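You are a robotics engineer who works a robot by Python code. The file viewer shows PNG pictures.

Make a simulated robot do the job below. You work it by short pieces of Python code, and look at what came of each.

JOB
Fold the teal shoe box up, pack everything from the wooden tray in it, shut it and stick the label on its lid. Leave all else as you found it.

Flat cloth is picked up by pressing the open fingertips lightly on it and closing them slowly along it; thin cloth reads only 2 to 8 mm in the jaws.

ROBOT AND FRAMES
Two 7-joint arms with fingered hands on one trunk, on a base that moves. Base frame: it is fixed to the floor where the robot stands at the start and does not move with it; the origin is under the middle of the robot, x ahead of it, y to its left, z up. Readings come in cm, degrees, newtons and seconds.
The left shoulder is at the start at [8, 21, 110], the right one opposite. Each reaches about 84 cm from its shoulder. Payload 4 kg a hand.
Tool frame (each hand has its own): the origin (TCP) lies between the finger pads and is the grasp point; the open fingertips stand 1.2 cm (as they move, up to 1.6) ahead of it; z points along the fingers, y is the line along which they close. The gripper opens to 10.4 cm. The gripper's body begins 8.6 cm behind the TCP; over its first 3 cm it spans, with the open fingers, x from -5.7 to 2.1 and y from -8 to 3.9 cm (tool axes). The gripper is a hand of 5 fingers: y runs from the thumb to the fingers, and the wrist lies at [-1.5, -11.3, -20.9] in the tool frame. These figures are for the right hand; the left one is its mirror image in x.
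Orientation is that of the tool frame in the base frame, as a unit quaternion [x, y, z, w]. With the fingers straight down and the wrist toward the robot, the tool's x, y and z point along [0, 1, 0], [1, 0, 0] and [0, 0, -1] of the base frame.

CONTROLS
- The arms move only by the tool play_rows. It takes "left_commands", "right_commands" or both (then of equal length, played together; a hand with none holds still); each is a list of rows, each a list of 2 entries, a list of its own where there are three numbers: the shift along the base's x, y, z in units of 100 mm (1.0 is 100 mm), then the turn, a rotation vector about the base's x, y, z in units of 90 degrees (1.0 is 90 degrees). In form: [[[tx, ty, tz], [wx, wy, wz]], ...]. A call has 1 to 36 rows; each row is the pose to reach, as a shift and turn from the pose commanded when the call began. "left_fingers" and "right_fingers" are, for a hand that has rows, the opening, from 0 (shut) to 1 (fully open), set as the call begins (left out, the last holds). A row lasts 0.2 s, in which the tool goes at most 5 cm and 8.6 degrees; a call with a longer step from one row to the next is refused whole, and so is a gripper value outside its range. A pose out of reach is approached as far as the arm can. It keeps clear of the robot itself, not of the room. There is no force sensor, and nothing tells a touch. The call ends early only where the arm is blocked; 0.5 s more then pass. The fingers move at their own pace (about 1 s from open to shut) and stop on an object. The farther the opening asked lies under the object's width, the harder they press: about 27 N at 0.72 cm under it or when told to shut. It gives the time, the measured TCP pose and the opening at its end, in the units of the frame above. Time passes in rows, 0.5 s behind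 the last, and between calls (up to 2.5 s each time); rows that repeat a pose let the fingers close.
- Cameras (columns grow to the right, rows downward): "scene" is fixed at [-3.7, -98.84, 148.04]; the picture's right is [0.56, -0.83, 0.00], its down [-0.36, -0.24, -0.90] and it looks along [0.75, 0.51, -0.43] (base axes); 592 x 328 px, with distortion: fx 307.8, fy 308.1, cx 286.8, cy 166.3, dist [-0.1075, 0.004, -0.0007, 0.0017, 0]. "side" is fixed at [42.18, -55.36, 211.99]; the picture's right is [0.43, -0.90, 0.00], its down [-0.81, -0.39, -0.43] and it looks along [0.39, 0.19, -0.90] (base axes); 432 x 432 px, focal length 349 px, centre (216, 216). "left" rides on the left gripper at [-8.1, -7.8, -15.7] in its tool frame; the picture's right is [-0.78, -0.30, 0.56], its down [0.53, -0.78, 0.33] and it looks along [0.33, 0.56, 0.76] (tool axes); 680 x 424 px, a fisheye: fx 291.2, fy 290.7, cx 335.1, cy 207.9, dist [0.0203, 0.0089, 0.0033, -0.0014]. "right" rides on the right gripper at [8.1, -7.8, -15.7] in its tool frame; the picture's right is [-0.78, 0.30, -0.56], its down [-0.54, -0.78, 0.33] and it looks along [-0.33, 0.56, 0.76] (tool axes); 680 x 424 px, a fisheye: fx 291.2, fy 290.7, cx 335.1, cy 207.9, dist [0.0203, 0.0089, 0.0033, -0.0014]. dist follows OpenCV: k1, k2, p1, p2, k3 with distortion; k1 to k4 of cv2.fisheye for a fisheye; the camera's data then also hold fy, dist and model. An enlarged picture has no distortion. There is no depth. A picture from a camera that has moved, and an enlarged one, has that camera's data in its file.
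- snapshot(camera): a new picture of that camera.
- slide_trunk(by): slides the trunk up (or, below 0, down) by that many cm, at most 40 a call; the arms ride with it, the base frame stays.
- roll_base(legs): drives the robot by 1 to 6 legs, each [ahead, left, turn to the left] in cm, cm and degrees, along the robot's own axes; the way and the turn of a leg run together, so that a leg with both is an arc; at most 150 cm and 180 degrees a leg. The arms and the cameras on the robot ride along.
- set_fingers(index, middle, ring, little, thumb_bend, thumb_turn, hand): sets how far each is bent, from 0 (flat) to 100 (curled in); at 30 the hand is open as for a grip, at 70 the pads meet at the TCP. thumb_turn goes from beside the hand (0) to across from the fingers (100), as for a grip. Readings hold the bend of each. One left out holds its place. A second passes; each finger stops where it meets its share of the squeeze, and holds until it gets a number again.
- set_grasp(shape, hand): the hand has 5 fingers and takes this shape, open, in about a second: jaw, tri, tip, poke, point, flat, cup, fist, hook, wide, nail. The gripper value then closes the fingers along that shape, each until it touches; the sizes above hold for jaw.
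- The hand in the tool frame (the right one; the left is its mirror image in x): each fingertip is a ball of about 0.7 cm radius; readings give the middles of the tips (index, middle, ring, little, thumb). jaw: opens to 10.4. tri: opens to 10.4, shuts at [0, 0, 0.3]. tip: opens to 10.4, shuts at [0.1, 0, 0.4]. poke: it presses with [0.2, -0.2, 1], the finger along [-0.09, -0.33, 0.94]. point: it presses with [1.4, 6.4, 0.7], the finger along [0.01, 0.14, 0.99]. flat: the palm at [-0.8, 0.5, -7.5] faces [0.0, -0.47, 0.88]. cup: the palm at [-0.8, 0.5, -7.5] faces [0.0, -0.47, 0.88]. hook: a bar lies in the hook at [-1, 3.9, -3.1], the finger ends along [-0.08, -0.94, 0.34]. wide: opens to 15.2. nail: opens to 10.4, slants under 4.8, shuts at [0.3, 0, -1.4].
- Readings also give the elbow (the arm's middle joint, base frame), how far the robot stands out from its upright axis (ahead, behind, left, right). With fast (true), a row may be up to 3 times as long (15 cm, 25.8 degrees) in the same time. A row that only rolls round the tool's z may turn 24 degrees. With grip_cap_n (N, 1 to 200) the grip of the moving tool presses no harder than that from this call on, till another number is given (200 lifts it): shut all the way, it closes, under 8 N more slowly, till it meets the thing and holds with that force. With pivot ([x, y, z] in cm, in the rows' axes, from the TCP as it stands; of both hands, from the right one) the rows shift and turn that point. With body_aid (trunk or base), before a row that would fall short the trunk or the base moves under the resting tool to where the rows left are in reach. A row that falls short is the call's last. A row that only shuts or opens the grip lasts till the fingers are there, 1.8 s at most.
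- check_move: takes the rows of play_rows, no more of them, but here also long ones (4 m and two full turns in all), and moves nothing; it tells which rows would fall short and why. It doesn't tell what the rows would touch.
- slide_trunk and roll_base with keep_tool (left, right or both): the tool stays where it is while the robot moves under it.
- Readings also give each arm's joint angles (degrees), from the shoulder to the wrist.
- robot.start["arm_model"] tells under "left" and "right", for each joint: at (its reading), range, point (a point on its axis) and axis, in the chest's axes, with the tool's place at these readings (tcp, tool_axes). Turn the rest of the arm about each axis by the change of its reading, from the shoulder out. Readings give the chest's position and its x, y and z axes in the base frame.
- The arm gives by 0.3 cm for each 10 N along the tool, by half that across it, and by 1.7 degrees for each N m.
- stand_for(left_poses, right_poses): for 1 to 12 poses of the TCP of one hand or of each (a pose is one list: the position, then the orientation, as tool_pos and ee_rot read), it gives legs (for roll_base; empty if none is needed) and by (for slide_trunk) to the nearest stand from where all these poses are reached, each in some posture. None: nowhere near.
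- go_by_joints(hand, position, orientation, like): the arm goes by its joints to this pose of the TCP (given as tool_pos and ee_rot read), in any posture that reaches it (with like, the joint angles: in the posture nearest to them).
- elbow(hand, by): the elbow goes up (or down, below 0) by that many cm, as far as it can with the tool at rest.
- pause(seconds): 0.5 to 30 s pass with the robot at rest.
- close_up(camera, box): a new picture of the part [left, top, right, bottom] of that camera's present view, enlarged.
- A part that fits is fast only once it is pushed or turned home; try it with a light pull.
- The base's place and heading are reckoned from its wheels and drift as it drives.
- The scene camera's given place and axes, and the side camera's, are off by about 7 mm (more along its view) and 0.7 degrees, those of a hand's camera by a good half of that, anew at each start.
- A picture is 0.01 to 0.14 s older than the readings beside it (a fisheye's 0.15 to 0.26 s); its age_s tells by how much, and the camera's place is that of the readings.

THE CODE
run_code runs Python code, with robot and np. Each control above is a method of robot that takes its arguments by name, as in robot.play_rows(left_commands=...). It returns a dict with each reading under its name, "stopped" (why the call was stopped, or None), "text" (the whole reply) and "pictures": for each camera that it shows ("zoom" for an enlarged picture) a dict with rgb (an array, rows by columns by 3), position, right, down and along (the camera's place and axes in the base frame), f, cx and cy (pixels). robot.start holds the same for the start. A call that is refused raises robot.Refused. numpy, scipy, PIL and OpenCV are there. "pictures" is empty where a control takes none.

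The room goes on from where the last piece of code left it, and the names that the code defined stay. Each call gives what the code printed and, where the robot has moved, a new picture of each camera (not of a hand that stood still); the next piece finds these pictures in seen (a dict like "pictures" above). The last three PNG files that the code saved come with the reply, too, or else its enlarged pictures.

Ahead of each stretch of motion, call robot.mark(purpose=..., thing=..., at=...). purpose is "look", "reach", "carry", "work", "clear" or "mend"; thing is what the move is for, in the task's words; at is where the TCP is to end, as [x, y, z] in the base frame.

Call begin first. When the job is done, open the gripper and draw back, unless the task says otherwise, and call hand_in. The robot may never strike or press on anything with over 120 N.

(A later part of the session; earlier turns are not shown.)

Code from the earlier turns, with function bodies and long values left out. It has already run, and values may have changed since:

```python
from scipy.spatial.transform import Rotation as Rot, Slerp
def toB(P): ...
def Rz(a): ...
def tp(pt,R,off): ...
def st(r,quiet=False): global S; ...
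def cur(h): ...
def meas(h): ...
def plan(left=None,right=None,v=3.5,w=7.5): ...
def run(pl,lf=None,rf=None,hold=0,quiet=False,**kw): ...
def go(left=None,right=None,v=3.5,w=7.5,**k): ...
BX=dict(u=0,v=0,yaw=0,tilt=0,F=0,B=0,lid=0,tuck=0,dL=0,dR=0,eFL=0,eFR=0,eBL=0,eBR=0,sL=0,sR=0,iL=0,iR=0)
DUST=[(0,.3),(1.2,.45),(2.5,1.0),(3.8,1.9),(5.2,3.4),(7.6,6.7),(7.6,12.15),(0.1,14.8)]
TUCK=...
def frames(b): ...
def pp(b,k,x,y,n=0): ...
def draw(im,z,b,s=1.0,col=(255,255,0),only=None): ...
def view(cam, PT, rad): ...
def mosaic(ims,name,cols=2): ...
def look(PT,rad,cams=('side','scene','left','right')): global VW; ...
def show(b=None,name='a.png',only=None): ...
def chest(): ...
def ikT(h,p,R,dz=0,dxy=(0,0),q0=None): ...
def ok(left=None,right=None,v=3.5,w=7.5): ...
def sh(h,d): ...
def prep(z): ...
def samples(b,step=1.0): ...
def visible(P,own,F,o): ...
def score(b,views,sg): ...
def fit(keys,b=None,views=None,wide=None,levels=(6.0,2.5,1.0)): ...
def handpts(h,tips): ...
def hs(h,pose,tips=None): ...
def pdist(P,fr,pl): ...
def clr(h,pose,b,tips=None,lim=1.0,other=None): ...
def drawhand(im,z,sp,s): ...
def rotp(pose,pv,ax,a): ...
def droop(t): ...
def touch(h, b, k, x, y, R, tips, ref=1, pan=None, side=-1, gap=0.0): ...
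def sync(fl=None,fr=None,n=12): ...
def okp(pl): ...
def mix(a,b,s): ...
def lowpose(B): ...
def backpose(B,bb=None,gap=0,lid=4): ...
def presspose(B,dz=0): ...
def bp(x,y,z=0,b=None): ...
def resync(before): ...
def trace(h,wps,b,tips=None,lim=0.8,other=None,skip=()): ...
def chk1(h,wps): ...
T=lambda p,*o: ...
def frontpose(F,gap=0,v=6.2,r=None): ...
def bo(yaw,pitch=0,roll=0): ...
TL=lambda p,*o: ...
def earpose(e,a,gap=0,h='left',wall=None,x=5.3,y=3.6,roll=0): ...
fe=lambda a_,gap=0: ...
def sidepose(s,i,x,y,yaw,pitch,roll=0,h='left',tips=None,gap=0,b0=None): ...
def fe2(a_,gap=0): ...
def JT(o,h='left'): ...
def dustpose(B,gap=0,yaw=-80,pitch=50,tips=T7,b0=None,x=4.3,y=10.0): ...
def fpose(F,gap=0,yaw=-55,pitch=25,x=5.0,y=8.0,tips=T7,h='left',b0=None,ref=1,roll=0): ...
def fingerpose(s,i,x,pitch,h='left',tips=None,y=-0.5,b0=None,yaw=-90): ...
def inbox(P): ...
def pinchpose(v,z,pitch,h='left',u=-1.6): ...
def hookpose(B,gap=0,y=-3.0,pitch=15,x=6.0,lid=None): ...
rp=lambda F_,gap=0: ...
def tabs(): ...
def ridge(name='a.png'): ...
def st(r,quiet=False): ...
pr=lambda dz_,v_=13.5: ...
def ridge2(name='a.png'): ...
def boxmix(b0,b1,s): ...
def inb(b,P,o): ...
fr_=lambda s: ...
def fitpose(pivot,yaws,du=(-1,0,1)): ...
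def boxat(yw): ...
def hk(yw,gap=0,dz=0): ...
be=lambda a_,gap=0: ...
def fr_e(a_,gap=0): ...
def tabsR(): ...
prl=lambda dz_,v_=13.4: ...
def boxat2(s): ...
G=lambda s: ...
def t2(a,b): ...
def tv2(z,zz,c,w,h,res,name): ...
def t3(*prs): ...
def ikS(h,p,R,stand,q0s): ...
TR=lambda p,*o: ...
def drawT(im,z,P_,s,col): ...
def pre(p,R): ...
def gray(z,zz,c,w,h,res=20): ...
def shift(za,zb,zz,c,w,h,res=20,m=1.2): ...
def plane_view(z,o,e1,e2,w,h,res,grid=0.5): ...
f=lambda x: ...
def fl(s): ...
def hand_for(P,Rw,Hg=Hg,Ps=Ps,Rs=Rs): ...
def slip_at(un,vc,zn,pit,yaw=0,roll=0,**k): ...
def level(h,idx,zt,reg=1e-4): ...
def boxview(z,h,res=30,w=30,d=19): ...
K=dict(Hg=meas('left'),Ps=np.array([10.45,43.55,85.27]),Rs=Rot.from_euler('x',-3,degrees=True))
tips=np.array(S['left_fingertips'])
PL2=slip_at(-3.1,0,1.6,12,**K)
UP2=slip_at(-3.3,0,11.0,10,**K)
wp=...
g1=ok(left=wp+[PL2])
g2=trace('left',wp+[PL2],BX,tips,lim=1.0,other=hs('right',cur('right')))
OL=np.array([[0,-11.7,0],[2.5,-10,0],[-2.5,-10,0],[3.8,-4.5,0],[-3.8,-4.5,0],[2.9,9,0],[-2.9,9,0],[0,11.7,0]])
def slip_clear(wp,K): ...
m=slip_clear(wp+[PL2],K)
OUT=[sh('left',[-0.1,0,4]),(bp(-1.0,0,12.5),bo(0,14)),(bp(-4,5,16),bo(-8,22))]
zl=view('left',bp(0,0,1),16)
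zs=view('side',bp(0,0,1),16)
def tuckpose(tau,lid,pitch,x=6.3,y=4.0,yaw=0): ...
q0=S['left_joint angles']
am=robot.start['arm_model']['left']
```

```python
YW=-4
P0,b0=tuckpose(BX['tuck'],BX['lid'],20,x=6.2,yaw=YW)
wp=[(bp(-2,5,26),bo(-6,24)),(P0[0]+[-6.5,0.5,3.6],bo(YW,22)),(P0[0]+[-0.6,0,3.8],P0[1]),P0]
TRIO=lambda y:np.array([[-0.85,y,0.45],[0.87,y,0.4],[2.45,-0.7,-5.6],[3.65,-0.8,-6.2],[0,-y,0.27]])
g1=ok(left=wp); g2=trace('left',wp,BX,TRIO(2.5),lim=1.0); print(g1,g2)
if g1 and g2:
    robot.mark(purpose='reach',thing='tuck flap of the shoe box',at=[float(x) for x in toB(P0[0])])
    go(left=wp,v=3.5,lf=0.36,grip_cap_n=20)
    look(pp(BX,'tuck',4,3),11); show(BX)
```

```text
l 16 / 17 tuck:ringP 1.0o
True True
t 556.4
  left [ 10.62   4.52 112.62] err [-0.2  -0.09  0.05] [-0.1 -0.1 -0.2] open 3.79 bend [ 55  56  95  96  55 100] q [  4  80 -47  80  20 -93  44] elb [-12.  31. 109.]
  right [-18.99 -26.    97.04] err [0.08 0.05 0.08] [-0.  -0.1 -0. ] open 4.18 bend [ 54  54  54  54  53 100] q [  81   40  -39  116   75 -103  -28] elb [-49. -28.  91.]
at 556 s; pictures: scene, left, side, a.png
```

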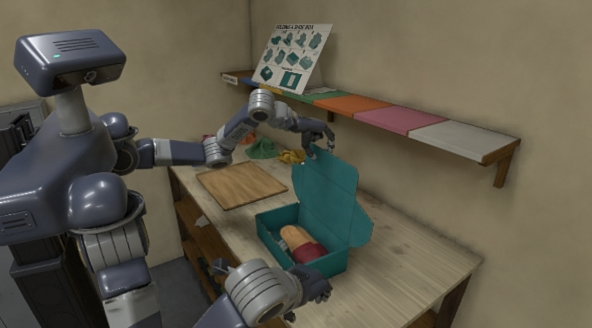

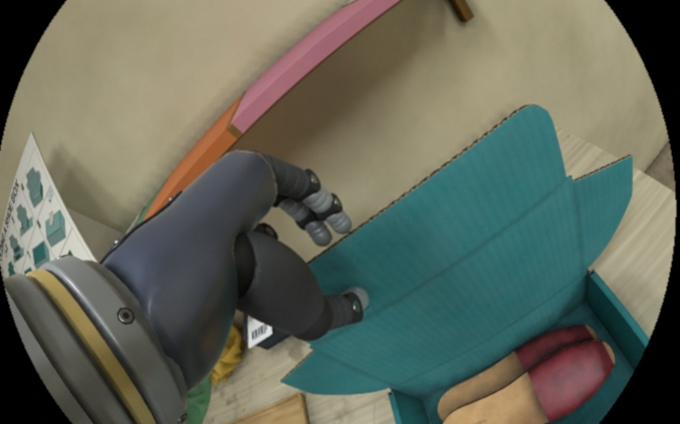

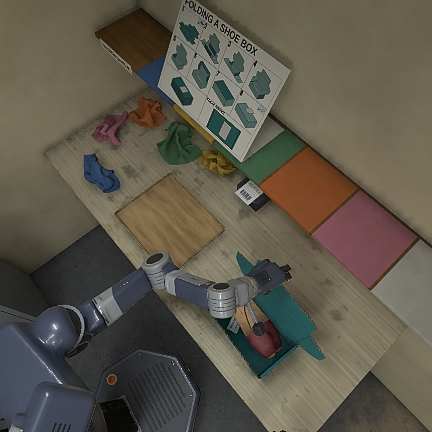

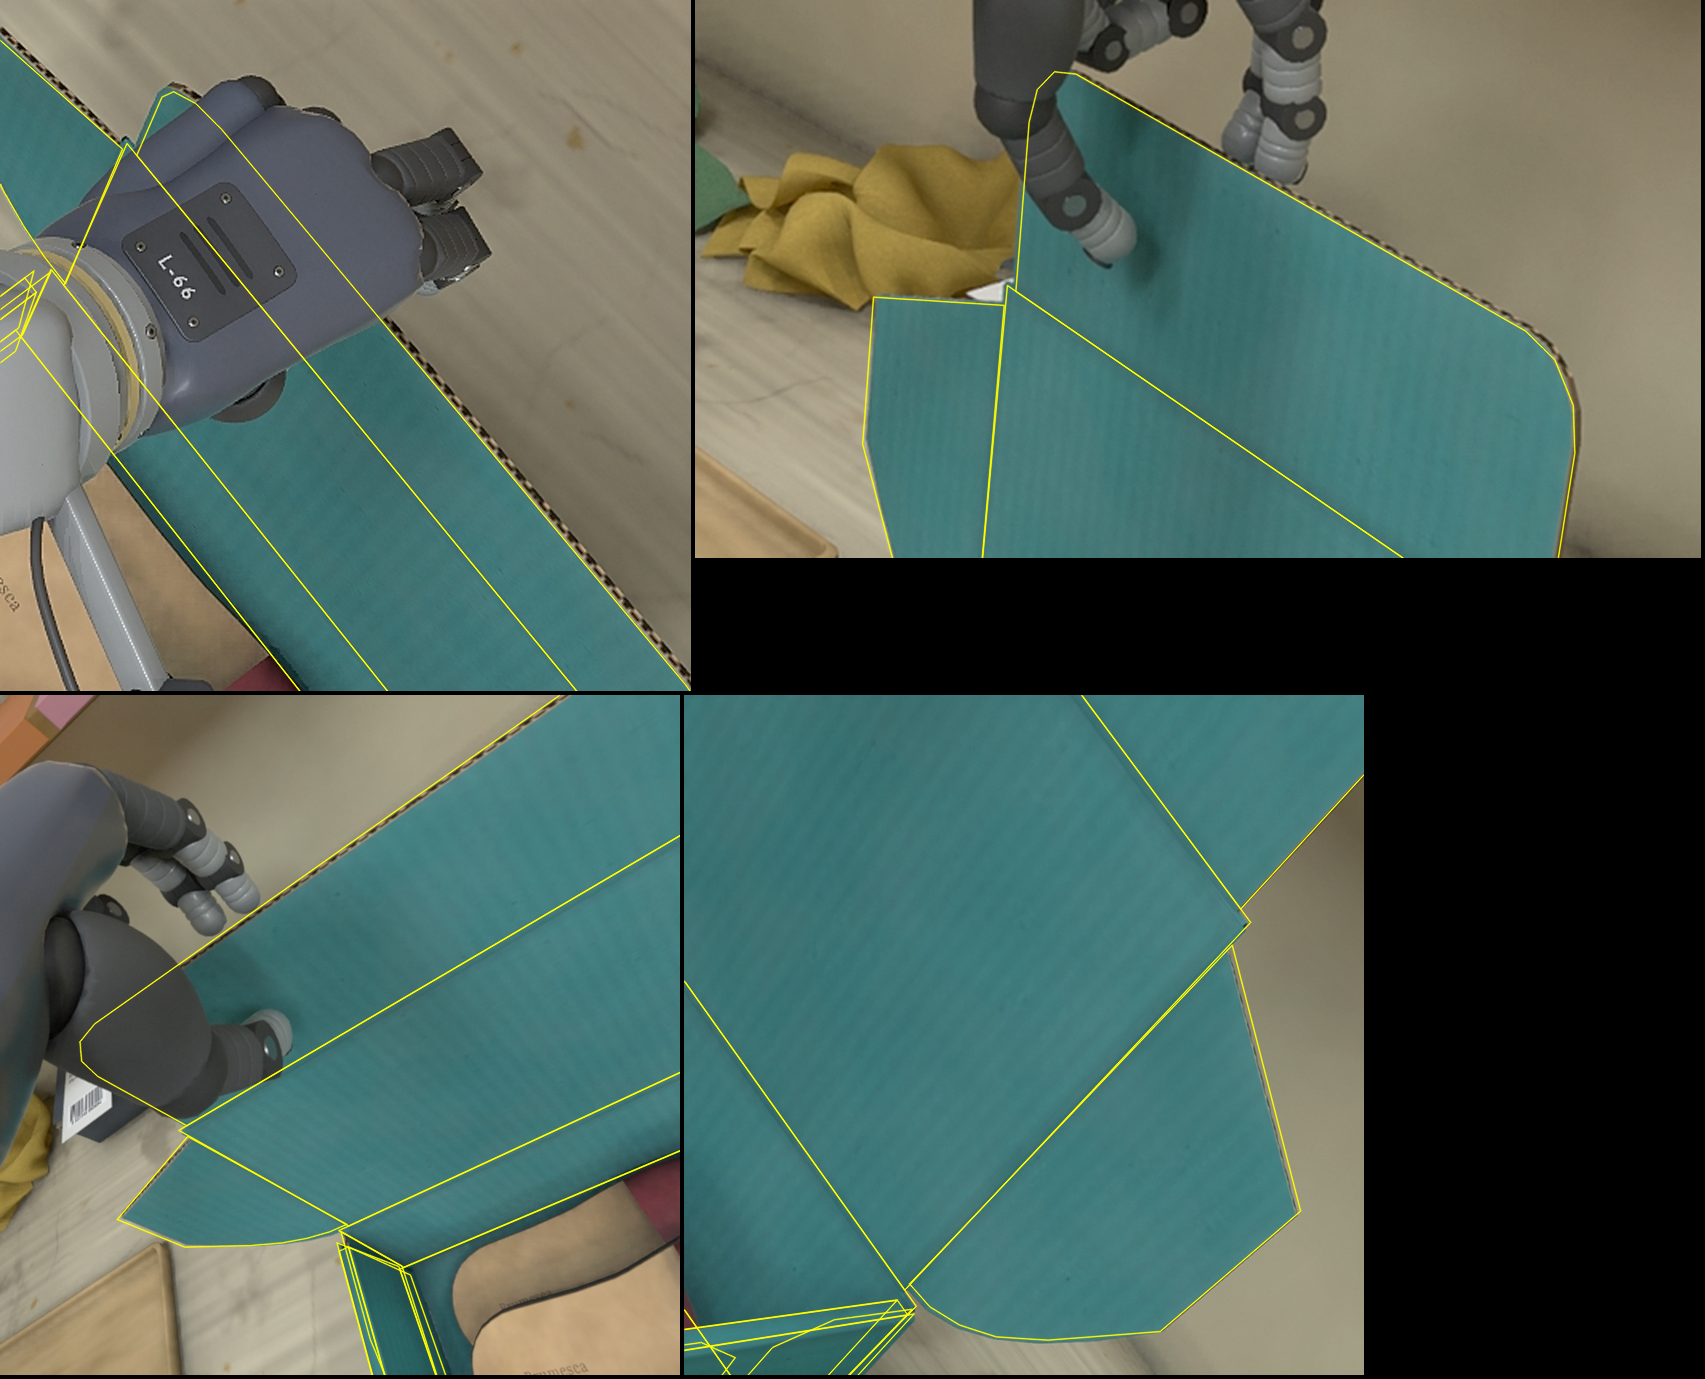

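```python
robot.mark(purpose='work',thing='tuck flap: crease it inward',at=[float(x) for x in toB(tuckpose(50,0,54,x=6.2,yaw=YW)[0][0])])
run({'left':[cur('left')]},lf=0.0,hold=3,quiet=True); print(S['left_opening'])
KEY=[(6,5,28),(20,4.5,38),(35,2,46),(50,-0.5,54)]
wp=[tuckpose(*k,x=6.2,yaw=YW)[0] for k in KEY]; wp=[(p+[0,0,-0.2],R) for p,R in wp]
go(left=wp,v=1.2,w=4)
BX.update(tuck=50,lid=-0.5); look(pp(BX,'lid',11,0),17); fit(['u','v','yaw','B','lid','tuck'],wide={'lid':(-15,25),'tuck':(20,80)},levels=(2.5,1.0)); show(BX)
```

```text
0.02
t 561.8
  left [  6.08   4.81 111.17] err [-0.18 -0.19  0.74] [-0.1 -0.4  0. ] open 0.02 bend [ 70  71 100 100  67 100] q [ 15  62 -70 107 -21 -80  64] elb [-16.  37. 100.]
  right [-19.01 -25.94  97.05] err [0.06 0.12 0.09] [-0.  -0.1 -0. ] open 4.18 bend [ 54  54  54  54  53 100] q [  81   40  -40  116   75 -103  -28] elb [-49. -28.  91.]
{'u': 1.01, 'v': 1.31, 'yaw': -6.04, 'B': 85.25, 'lid': 5.0, 'tuck': 39.62}
at 562 s; pictures: scene, left, side, a.png
```

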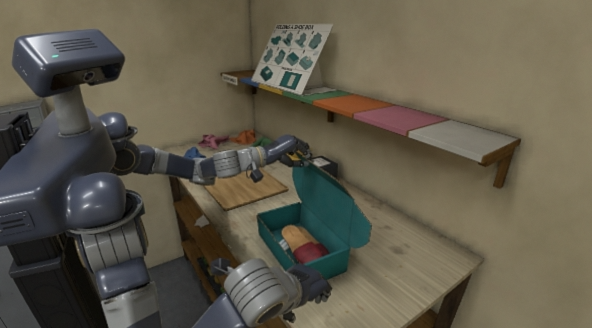

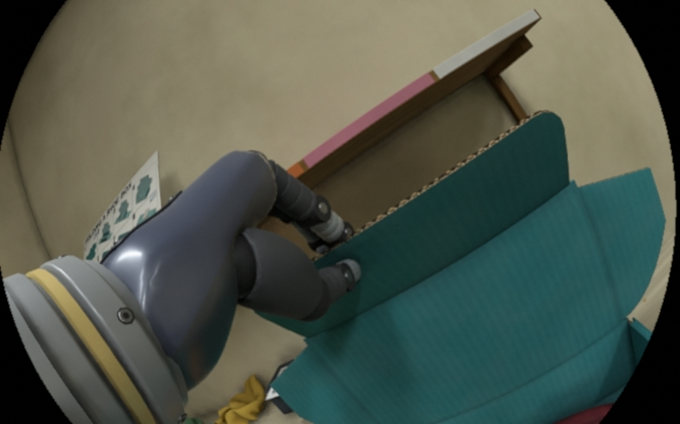

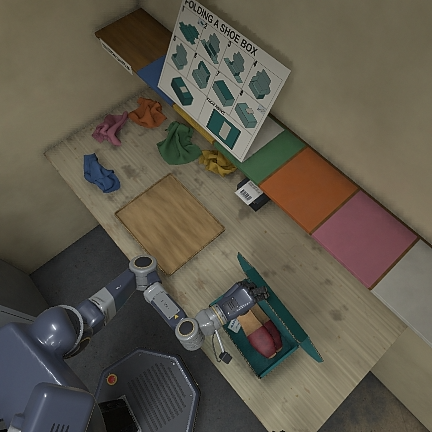

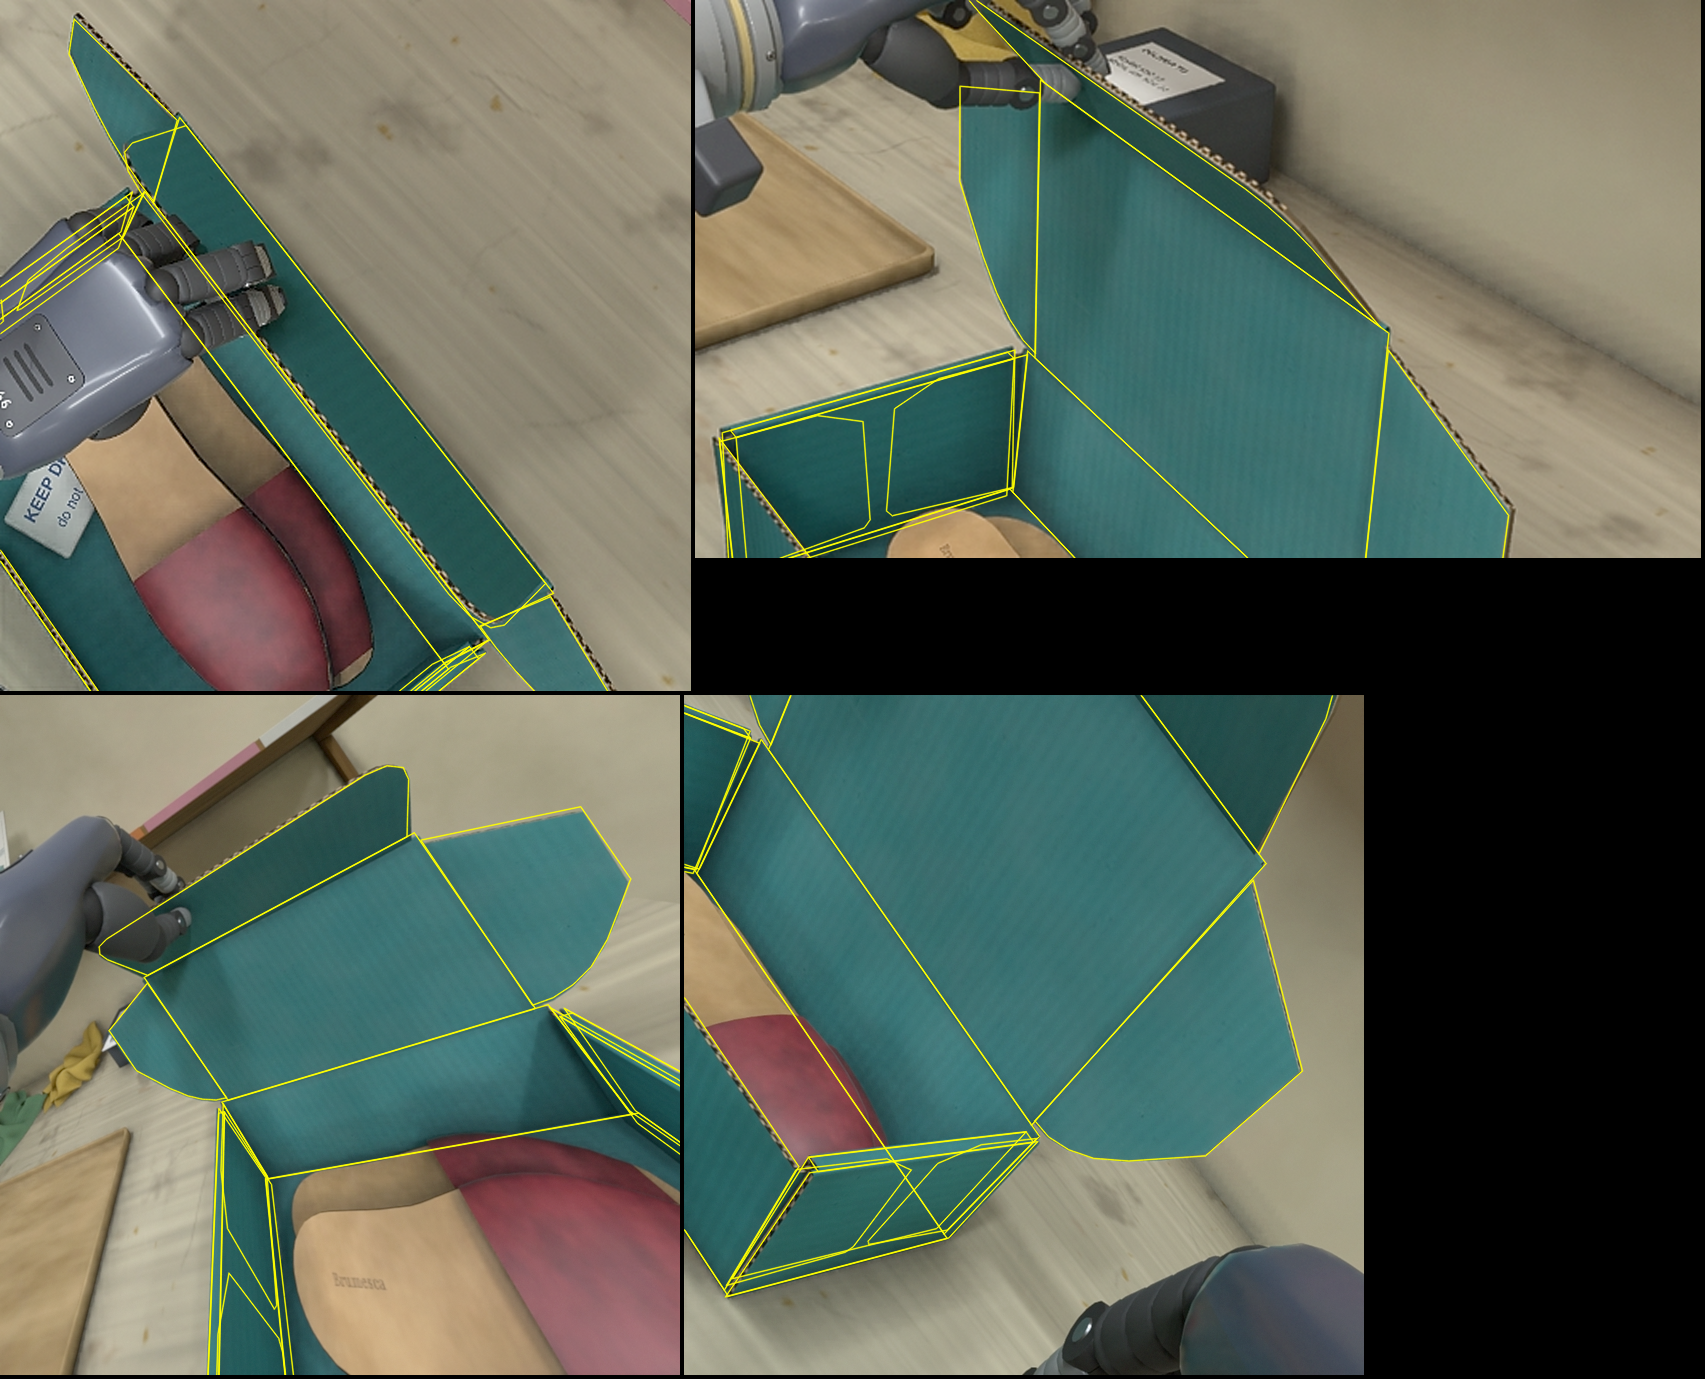

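```python
KEY=[(58,1.5,59),(78,-1,69),(98,-3,80),(118,-5,89)]
PB=[tuckpose(*k,x=6.2,y=4.0,yaw=YW+1.2) for k in KEY]; wp=[(p[0][0]+[0,0,-0.1],p[0][1]) for p in PB]
for P,b in PB: print(P[0].round(1),clr('left',P,b,TRIO(0.85),1.5),ikT('left',*P)[3][[3,5]].round(0).tolist())
if ok(left=wp):
    robot.mark(purpose='work',thing='tuck flap: crease it inward',at=[float(x) for x in toB(wp[-1][0])])
    go(left=wp,v=1.3,w=4.5)
    BX.update(tuck=115,lid=-4); look(pp(BX,'lid',9,0,3),18); fit(['u','v','yaw','B','lid','tuck'],wide={'lid':(-15,25),'tuck':(80,130)},levels=(2.5,1.0)); show(BX)
```

```text
[  5.5   4.9 109.8] tuck:thT -0.1i [[-23.0, 32.0, 91.0], [-18.0, 10.0, 111.0]]
[  5.3   4.9 108. ] tuck:thT -0.1i [[-26.0, 34.0, 89.0], [-18.0, 10.0, 105.0]]
[  5.6   4.9 106. ] tuck:thT -0.1i [[-28.0, 36.0, 89.0], [-17.0, 10.0, 98.0]]
[  6.4   4.8 103.9] tuck:thT -0.2i [[-26.0, 37.0, 90.0], [-14.0, 10.0, 93.0]]
t 564.5
  left [  6.1    4.88 104.33] err [-0.29  0.09  0.5 ] [-0.3 -1.   0. ] open 0.02 bend [ 71  71 100 100  67 100] q [ 21  49 -96  85 -81 -78 110] elb [-20.  39.  96.]
  right [-19.   -25.93  97.07] err [0.08 0.13 0.11] [-0.  -0.1 -0. ] open 4.18 bend [ 54  54  54  54  53 100] q [  81   40  -39  116   75 -103  -28] elb [-49. -28.  91.]
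{'u': 1.1, 'v': 1.42, 'yaw': -6.21, 'B': 85.25, 'lid': -4.12, 'tuck': 118.38}
at 564 s; pictures: scene, left, side, a.png
```

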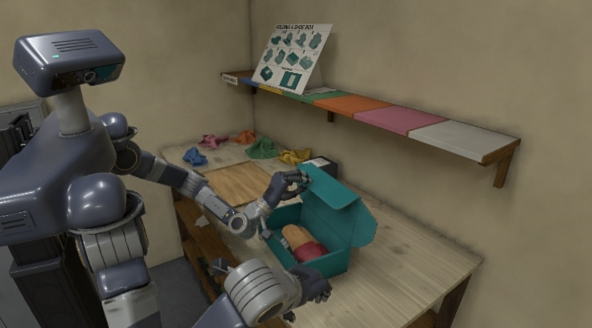

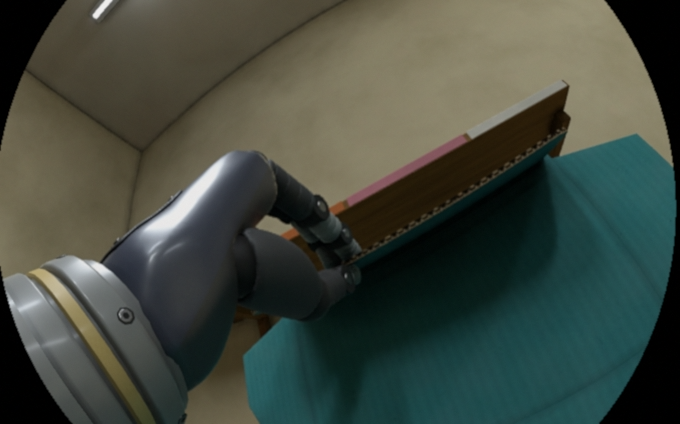

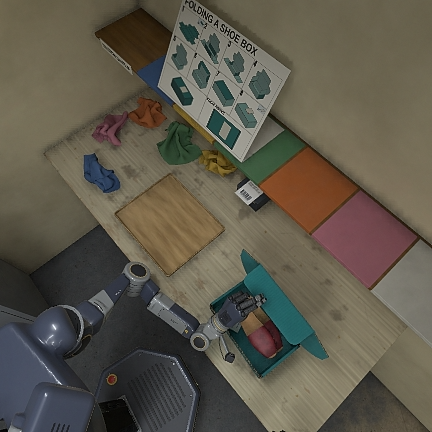

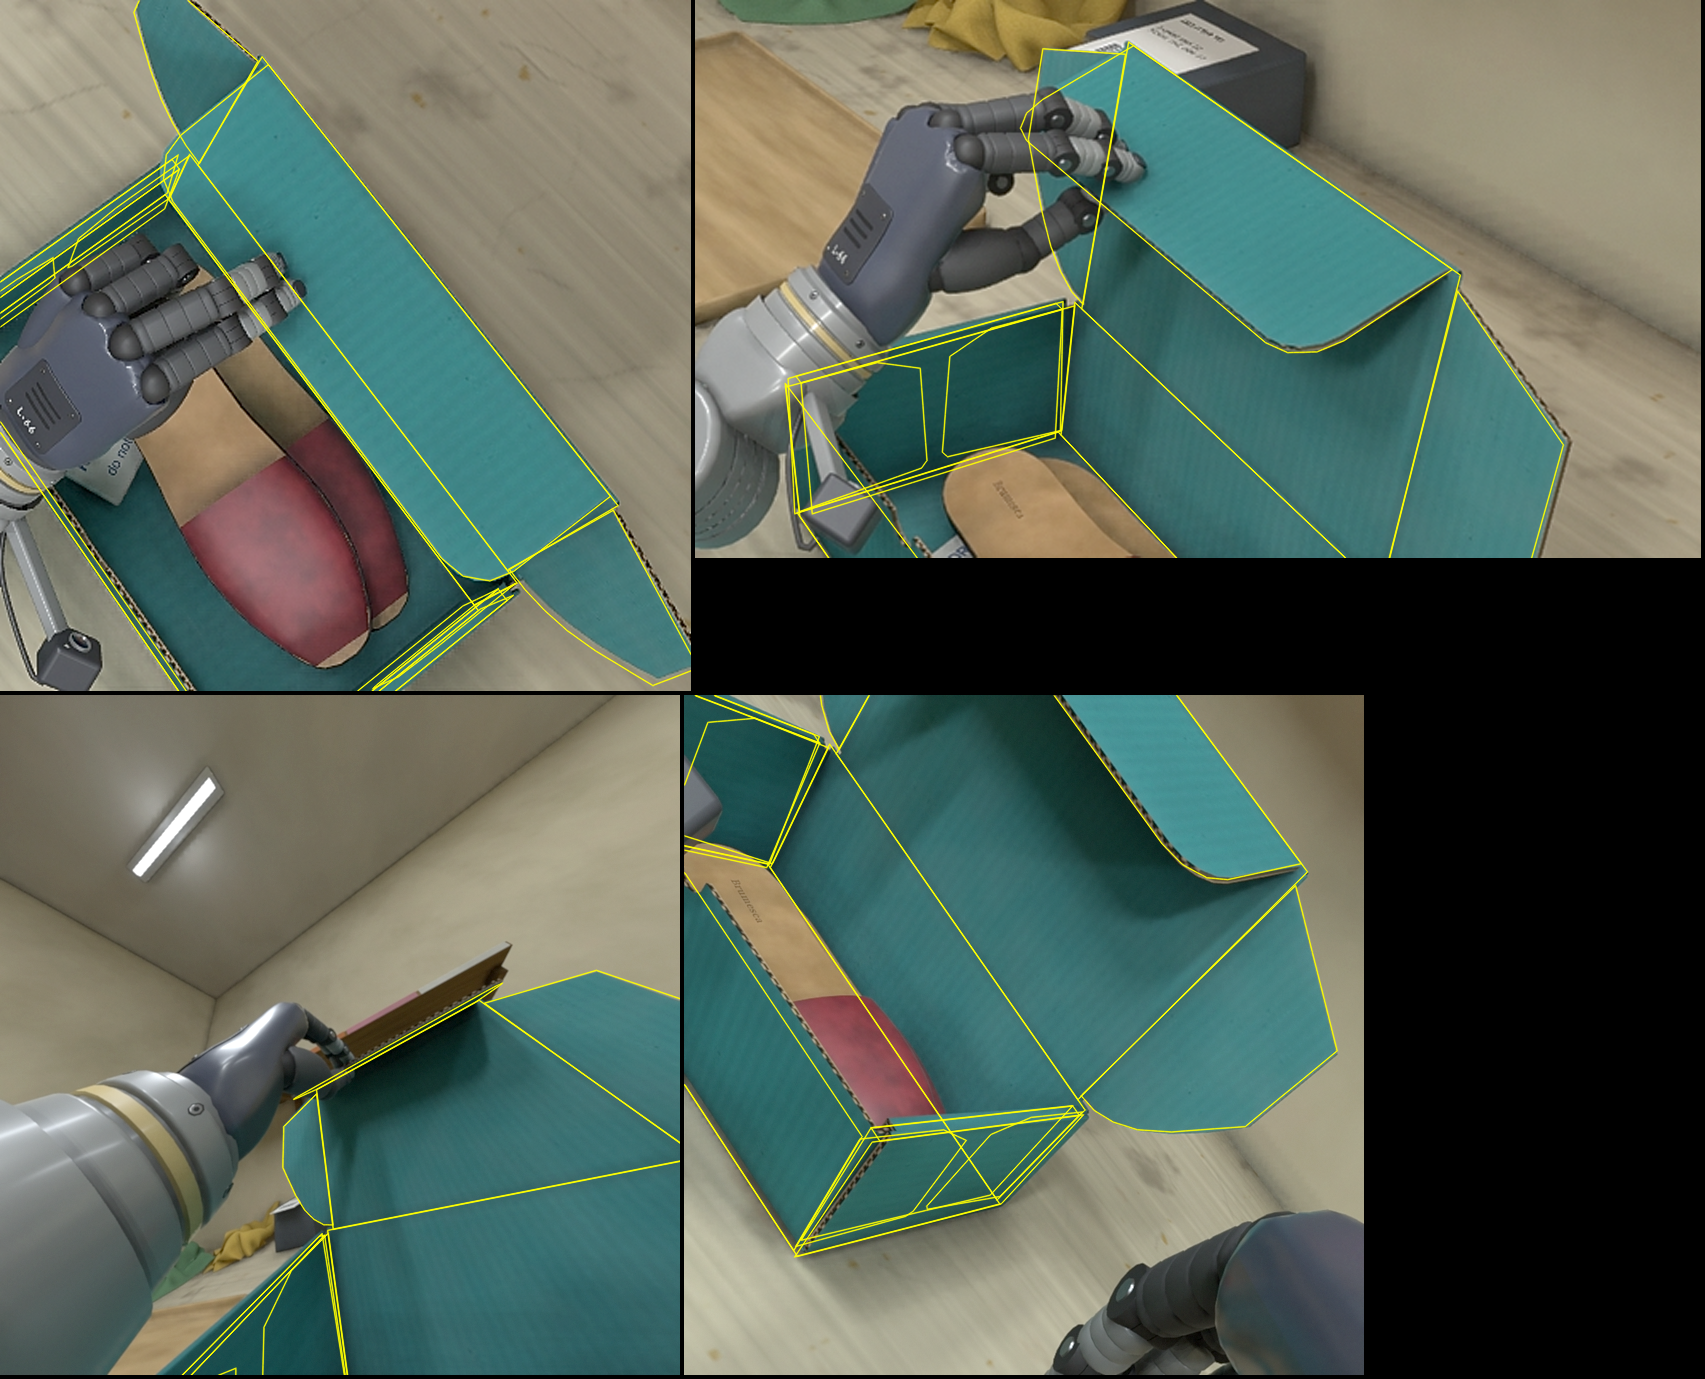

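```python
fit(['F'],wide={'F':(82,105)},levels=(2.5,1.0))
c0=cur('left'); Y=Rz(BX['yaw']).apply([0,1,0])
Q=rotp(c0,c0[0]+c0[1].apply([0,0,0.35]),Y,12); print(np.degrees(np.arcsin(Q[1].apply([0,1,0])[2])))
robot.mark(purpose='work',thing='tuck flap: hold the crease',at=[float(x) for x in toB(Q[0])])
go(left=[Q],w=4); st(robot.pause(seconds=6),True)
look(pp(BX,'lid',5,0,6),20); fit(['u','v','yaw','F','B','lid','tuck'],wide={'F':(82,105)},levels=(2.5,1.0)); show(BX)
```

```text
{'F': 91.75}
77.00096982223552
t 565.6
  left [  6.31   4.85 104.77] err [-0.1   0.07  0.87] [-0.1 -1.7 -0.1] open 0.02 bend [ 71  70 100 100  67 100] q [ 23  49 -91  94 -68 -72  98] elb [-20.  39.  95.]
  right [-19.   -25.91  97.08] err [0.07 0.14 0.12] [-0.  -0.1 -0. ] open 4.18 bend [ 54  54  54  54  53 100] q [  81   40  -39  116   75 -103  -28] elb [-49. -28.  91.]
{'u': 1.11, 'v': 1.34, 'yaw': -5.99, 'F': 87.0, 'B': 85.25, 'lid': -4.12, 'tuck': 114.0}
at 572 s; pictures: scene, left, side, a.png
```

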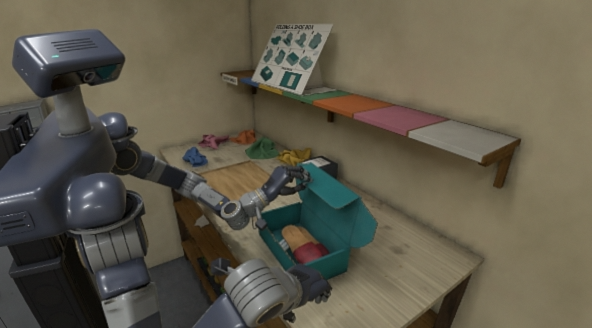

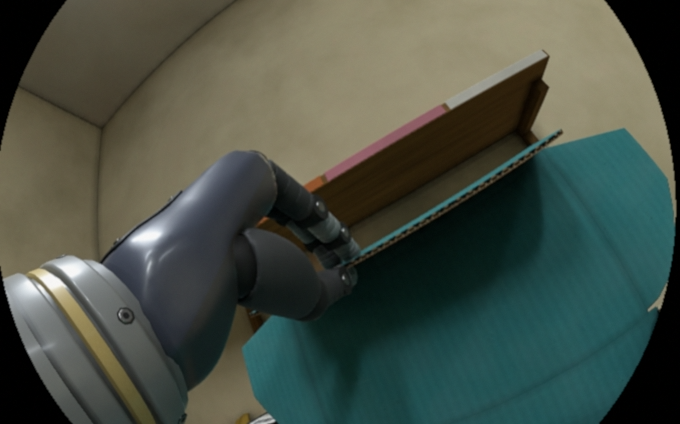

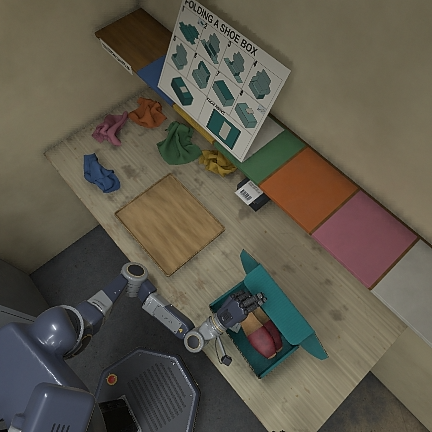

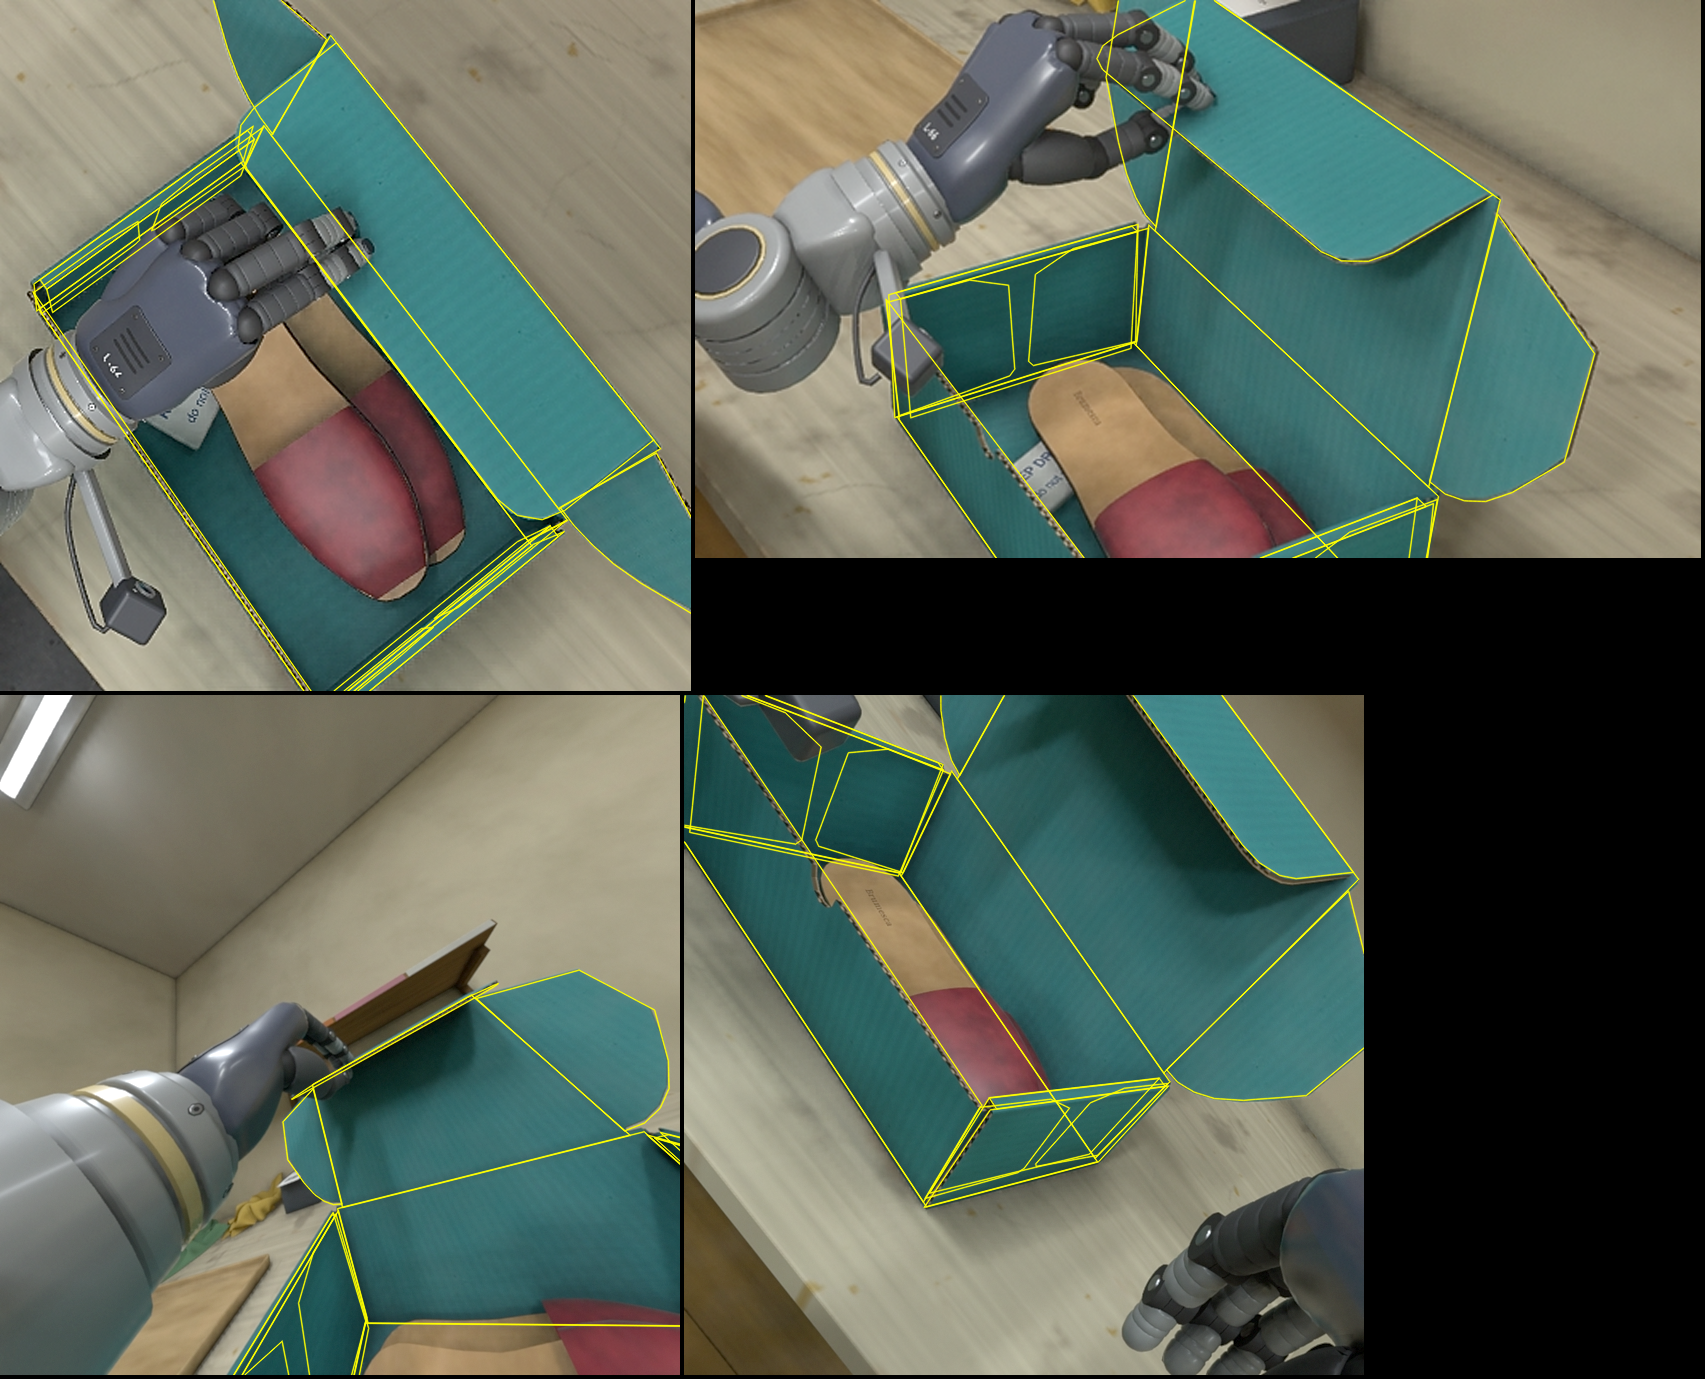

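```python
_hp=handpts
def handpts(h,tips):
    N,P,r=_hp(h,tips); r=r.copy(); r[N.index('wrist')]=6.3
    sx=-1 if h=='left' else 1
    return N+['link6'],np.vstack([P,[-1.5*sx,-8.6,-17.3]]),np.append(r,4.8)
def TRIT(y,h='left'):
    t=TRIO(y); return t if h=='left' else t*[-1,1,1]
def flaphand(h,b,delta,xc=6.5,a=10.0,gam=17,beta=42,y=3.95,dn=0,ds=0,da=0,bR=None):
    sg=1 if h=='left' else -1
    o,A,Y,n=frames(b)['lid'][0]; s=sg*Y; d=np.radians(delta)
    P=o+(a+da)*A+(xc*np.sin(d)-0.95*np.cos(d)+dn)*n+(12.97+xc*np.cos(d)+0.95*np.sin(d)+ds)*s
    if bR is not None: _,A,Y,n=frames(bR)['lid'][0]
    g,be=np.radians([gam,beta]); yt=-np.cos(g)*n-np.sin(g)*s; w=np.sin(g)*n-np.cos(g)*s; zt=np.cos(be)*w-np.sin(be)*A
    R=Rot.from_matrix(np.stack([np.cross(yt,zt),yt,zt],1)); return tp(P,R,[0,-y,0.27])
b0={**BX,'lid':-2,'tuck':60}
for beta in(35,45,55):
  for h in('left','right'):
    q=S[h+'_joint angles']
    for de,la in[(0,-2),(45,-2),(98,-2),(98,25),(98,50)]:
        b={**b0,'lid':la,'dL':de,'dR':de}; P=flaphand(h,b,de,beta=beta); q,e,mg,pts=ikT(h,*P,q0=q)
        print(beta,h[0],de,la,P[0].round(0),q.round(0),round(e,2),round(mg),'elb',pts[3].round(0),'wr',pts[5].round(0),clr(h,P,b,TRIT(3.95,h),0.8))
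```

```text
35 l 0 -2 [ 18.  18. 100.] [  28.   90. -107.   27.  -14.   67.  169.] 0.0 3 elb [-14.  44. 116.] wr [ 15.  39. 111.] dL:thD -0.1o
35 l 45 -2 [ 13.  18. 101.] [  37.  100. -120.   51.    2.   55.  165.] 0.0 7 elb [-17.  48. 121.] wr [ 10.  38. 112.] dL:thT 0.0o
35 l 98 -2 [  9.  13. 101.] [  35.  106. -125.   64.   11.   44.  163.] 0.0 9 elb [-17.  47. 124.] wr [  7.  33. 112.] lid:indT -0.0o, dL:thT 0.0o
35 l 98 25 [ 5. 13. 99.] [  52.   96. -113.   88.   18.   21.  120.] 0.0 28 elb [-21.  54. 119.] wr [ -2.  34. 107.] lid:indT -0.0o, dL:thT 0.0o
35 l 98 50 [ 2. 13. 96.] [  65.   68. -104.   95.    1.   18.   90.] 0.0 42 elb [-28.  57. 104.] wr [-8. 35. 99.] lid:indT -0.0o, dL:thT 0.0o
35 r 0 -2 [ 14. -19. 100.] [ 17.  96. -18.   2.  78. -86. -28.] 10.65 0 elb [-20. -23. 116.] wr [  7. -34. 122.] dR:thD -0.1o
35 r 45 -2 [  9. -17. 101.] [ 29.  75. -34.  29.  92. -88.  -4.] 0.0 27 elb [-25. -27. 106.] wr [  3. -37. 112.] dR:thT 0.0o
35 r 98 -2 [  7. -11. 101.] [ 33.  68. -43.  50.  97. -82.   8.] 0.0 33 elb [-28. -29. 103.] wr [  0. -31. 112.] lid:indT -0.0o, dR:thT 0.0o
35 r 98 25 [  2. -11.  99.] [ 44.  48. -41.  76.  93. -71.  -9.] 0.0 44 elb [-35. -27.  94.] wr [ -9. -30. 107.] lid:indT -0.0o, dR:thT 0.0o
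35 r 98 50 [ -1. -11.  96.] [ 45.  29. -31.  84.  95. -70. -42.] 0.0 45 elb [-41. -20.  88.] wr [-14. -30.  99.] lid:indT -0.0o, dR:thT 0.0o
45 l 0 -2 [ 18.  18. 100.] [ 24.  78. -42.  32.  89. -78.   1.] 0.0 30 elb [-14.  41. 107.] wr [ 15.  37. 115.] dL:thD -0.2o
45 l 45 -2 [ 13.  18. 101.] [ 33.  71. -49.  54.  91. -77.  13.] 0.0 38 elb [-17.  45. 104.] wr [ 10.  36. 115.] dL:thT 0.0o
45 l 98 -2 [  9.  13. 101.] [ 33.  69. -53.  65.  89. -72.  23.] 0.0 43 elb [-17.  45. 103.] wr [  7.  31. 115.] lid:indT -0.0o, dL:thT 0.0o
45 l 98 25 [ 5. 13. 99.] [ 46.  49. -55.  94.  74. -57.  12.] 0.0 53 elb [-25.  47.  94.] wr [ -4.  33. 110.] lid:indT -0.0o, dL:thT 0.0o
45 l 98 50 [ 2. 13. 96.] [ 48.  19. -46. 103.  72. -51. -29.] 0.0 44 elb [-36.  39.  86.] wr [-10.  33. 101.] lid:indT -0.0o, dL:thT 0.0o
45 r 0 -2 [ 14. -19. 100.] [ 16.  94. -21.   2.  73. -84. -26.] 6.26 0 elb [-20. -23. 116.] wr [  7. -34. 121.] dR:thD -0.2o
45 r 45 -2 [  9. -17. 101.] [ 30.  76. -41.  35.  91. -86.  -3.] 0.0 29 elb [-26. -28. 107.] wr [  2. -35. 115.] dR:thT 0.0o
45 r 98 -2 [  7. -11. 101.] [ 34.  72. -50.  53.  95. -80.   9.] 0.0 35 elb [-28. -30. 105.] wr [  0. -29. 115.] lid:indT -0.0o, dR:thT 0.0o
45 r 98 25 [  2. -11.  99.] [ 48.  51. -48.  84.  86. -66.  -5.] 0.0 49 elb [-36. -29.  95.] wr [-10. -28. 110.] lid:indT -0.0o, dR:thT 0.0o
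45 r 98 50 [ -1. -11.  96.] [ 49.  25. -36.  93.  86. -64. -39.] 0.0 51 elb [-42. -20.  87.] wr [-17. -27. 101.] lid:indT -0.0o, dR:thT 0.0o
55 l 0 -2 [ 18.  18. 100.] [ 24.  80. -49.  36.  87. -76.   3.] 0.0 34 elb [-14.  42. 109.] wr [ 14.  35. 117.] dL:thD -0.3o
55 l 45 -2 [ 13.  17. 101.] [ 33.  76. -55.  57.  88. -76.  15.] 0.0 39 elb [-16.  46. 107.] wr [  9.  34. 118.] dL:thT 0.0o
55 l 98 -2 [  9.  13. 101.] [ 33.  75. -58.  67.  86. -72.  25.] 0.0 43 elb [-16.  45. 106.] wr [  6.  29. 118.] lid:indT -0.1o, tuck:indP 0.7o, dL:thT 0.0o
55 l 98 25 [ 5. 13. 99.] [ 47.  55. -62.  99.  64. -56.  22.] 0.0 48 elb [-24.  48.  97.] wr [ -6.  30. 112.] lid:indT -0.1o, tuck:indP 0.7o, dL:thT 0.0o
55 l 98 50 [ 2. 13. 96.] [ 53.  17. -55. 110.  56. -46. -21.] 0.0 37 elb [-37.  39.  86.] wr [-13.  31. 102.] lid:indT -0.1o, tuck:indP 0.7o, dL:thT 0.0o
55 r 0 -2 [ 14. -19. 100.] [ 18.  89. -29.   7.  73. -84. -20.] 0.0 5 elb [-21. -23. 113.] wr [  7. -34. 117.] dR:thD -0.3o
55 r 45 -2 [  9. -17. 101.] [ 32.  79. -49.  41.  90. -83.  -2.] 0.0 32 elb [-26. -29. 108.] wr [  2. -32. 118.] dR:thT 0.0o
55 r 98 -2 [  7. -11. 101.] [ 35.  76. -56.  57.  92. -78.  10.] 0.0 37 elb [-27. -30. 107.] wr [  0. -27. 118.] lid:indT -0.1o, tuck:indP 0.7o, dR:thT 0.0o
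55 r 98 25 [  2. -11.  99.] [ 51.  54. -55.  90.  78. -62.   2.] 0.0 53 elb [-37. -31.  97.] wr [-11. -25. 112.] lid:indT -0.1o, tuck:indP 0.7o, dR:thT 0.0o
55 r 98 50 [ -1. -11.  96.] [ 52.  22. -40. 101.  74. -58. -36.] 0.0 46 elb [-44. -19.  87.] wr [-19. -25. 102.] lid:indT -0.1o, tuck:indP 0.7o, dR:thT 0.0o
at 572 s; pictures: none, as the robot has not moved
```

```python
def sweep(h,b,de,**k):
    g=-3+20*min(max(de,0)/70,1); return flaphand(h,b,de,**{**dict(gam=g,beta=47,a=8.8),**k})
for h in('left','right'):
    q=S[h+'_joint angles']
    for de,k in[(0,dict(dn=-1.2,ds=3.5,da=4.5)),(0,dict(dn=-1.2)),(0,{}),(15,{}),(30,{}),(50,{}),(75,{}),(98,{})]:
        b={**b0,'dL':de,'dR':de}; P=sweep(h,b,de,**k); q,e,mg,pts=ikT(h,*P,q0=q)
        print(h[0],de,P[0].round(0),q.round(0),round(e,2),round(mg),'elb',pts[3].round(0),'wr',pts[5].round(0),clr(h,P,b,TRIT(3.95,h),0.9))
print(np.degrees((cur('right')[1]*sweep('right',b0,0)[1].inv()).magnitude()),np.degrees((cur('left')[1]*sweep('left',b0,0)[1].inv()).magnitude()))
```

```text
l 0 [ 20.  23. 103.] [ 34.  78. -50.  49.  82. -69.  26.] 0.0 46 elb [-16.  46. 108.] wr [ 11.  39. 119.] 
l 0 [19. 19. 99.] [ 32.  71. -50.  54.  76. -65.  29.] 0.0 50 elb [-17.  45. 104.] wr [ 10.  35. 114.] dL:thD 0.4o
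l 0 [18. 20. 99.] [ 34.  70. -51.  58.  75. -66.  31.] 0.0 49 elb [-17.  46. 104.] wr [  9.  35. 115.] dL:thD -0.6o
l 15 [16. 19. 99.] [ 36.  70. -52.  60.  79. -68.  28.] 0.0 47 elb [-18.  46. 104.] wr [  8.  36. 115.] dL:thD -0.2o
l 30 [14. 19. 99.] [ 37.  70. -53.  61.  83. -70.  25.] 0.0 45 elb [-18.  47. 104.] wr [  8.  36. 115.] dL:thT -0.0o
l 50 [ 12.  18. 100.] [ 37.  69. -53.  63.  87. -72.  21.] 0.0 43 elb [-18.  47. 103.] wr [  8.  35. 115.] dL:thT -0.0o
l 75 [ 10.  15. 100.] [ 35.  69. -54.  64.  89. -73.  19.] 0.0 42 elb [-18.  46. 103.] wr [  7.  33. 115.] lid:indT 0.5o, dL:thT -0.0o
l 98 [  9.  13. 100.] [ 33.  69. -55.  66.  88. -71.  23.] 0.0 44 elb [-17.  45. 103.] wr [  7.  31. 115.] lid:indT -0.1o, dL:thT 0.0o
r 0 [ 15. -24. 103.] [ 28.  83. -34.  26.  76. -77.   5.] 0.0 24 elb [-24. -28. 110.] wr [  3. -37. 119.] 
r 0 [ 15. -20.  99.] [ 29.  75. -39.  37.  76. -72.  10.] 0.0 35 elb [-25. -28. 106.] wr [  3. -34. 114.] dR:thD 0.4o
r 0 [ 13. -20.  99.] [ 32.  73. -42.  42.  79. -72.  13.] 0.0 40 elb [-27. -29. 105.] wr [  2. -34. 115.] dR:thD -0.6o
r 15 [ 12. -19.  99.] [ 34.  73. -44.  43.  83. -74.  10.] 0.0 41 elb [-27. -29. 105.] wr [  1. -34. 115.] dR:thD -0.2o
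r 30 [ 10. -19.  99.] [ 35.  73. -46.  45.  87. -77.   8.] 0.0 38 elb [-28. -30. 105.] wr [  1. -34. 115.] dR:thT -0.0o
r 50 [  8. -17. 100.] [ 36.  73. -48.  47.  91. -79.   5.] 0.0 36 elb [-28. -30. 105.] wr [  0. -33. 115.] dR:thT -0.0o
r 75 [  7. -14. 100.] [ 35.  73. -50.  50.  95. -81.   4.] 0.0 34 elb [-28. -30. 105.] wr [  1. -31. 115.] lid:indT 0.5o, dR:thT 0.0o
r 98 [  7. -11. 100.] [ 35.  72. -52.  55.  94. -79.   8.] 0.0 36 elb [-28. -30. 105.] wr [  0. -29. 115.] lid:indT -0.1o, dR:thT 0.0o
55.60650986963911 90.35967010812827
at 572 s; pictures: none, as the robot has not moved
```

```python
st(robot.set_grasp(shape='tri',hand='right'),True)
rel=[tuckpose(*k,x=6.2,y=4.0,yaw=YW+1.2)[0] for k in[(95,-3.5,70),(72,-2,60)]]
robot.mark(purpose='clear',thing='tuck flap of the shoe box',at=[float(x) for x in toB(rel[-1][0])])
go(left=rel,v=1.5,w=5,quiet=True)
HL=sweep('left',b0,0,dn=-1.2,ds=3.0,da=5.0); HR=sweep('right',b0,0,dn=-1.2,ds=3.0,da=5.0)
c0=cur('left'); w1=(c0[0]+c0[1].apply([0,0.6,-4.2]),c0[1])
wl=[w1,(bp(-0.5,15,28.5),mix(c0,HL,0.3)[1]),(bp(7,23,26),mix(c0,HL,0.72)[1]),HL]
cr=cur('right'); wr=[(bp(-9,-28,21),mix(cr,HR,0.35)[1]),(bp(6,-26,24.5),mix(cr,HR,0.8)[1]),HR]
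g=ok(left=wl,right=wr)
for tk in(50,68):
    b={**b0,'tuck':tk}; print(tk,trace('left',wl,b,TRIT(3.8),lim=1.0),trace('right',wr,b,TRIT(3.9,'right'),lim=1.0))
print(g)
```

```text
l 0 / 22 tuck:indT 0.4o
   l 1 / 22 tuck:indT 0.5o
50 True True
68 True True
True
at 575 s; pictures: scene, right, left, side
```

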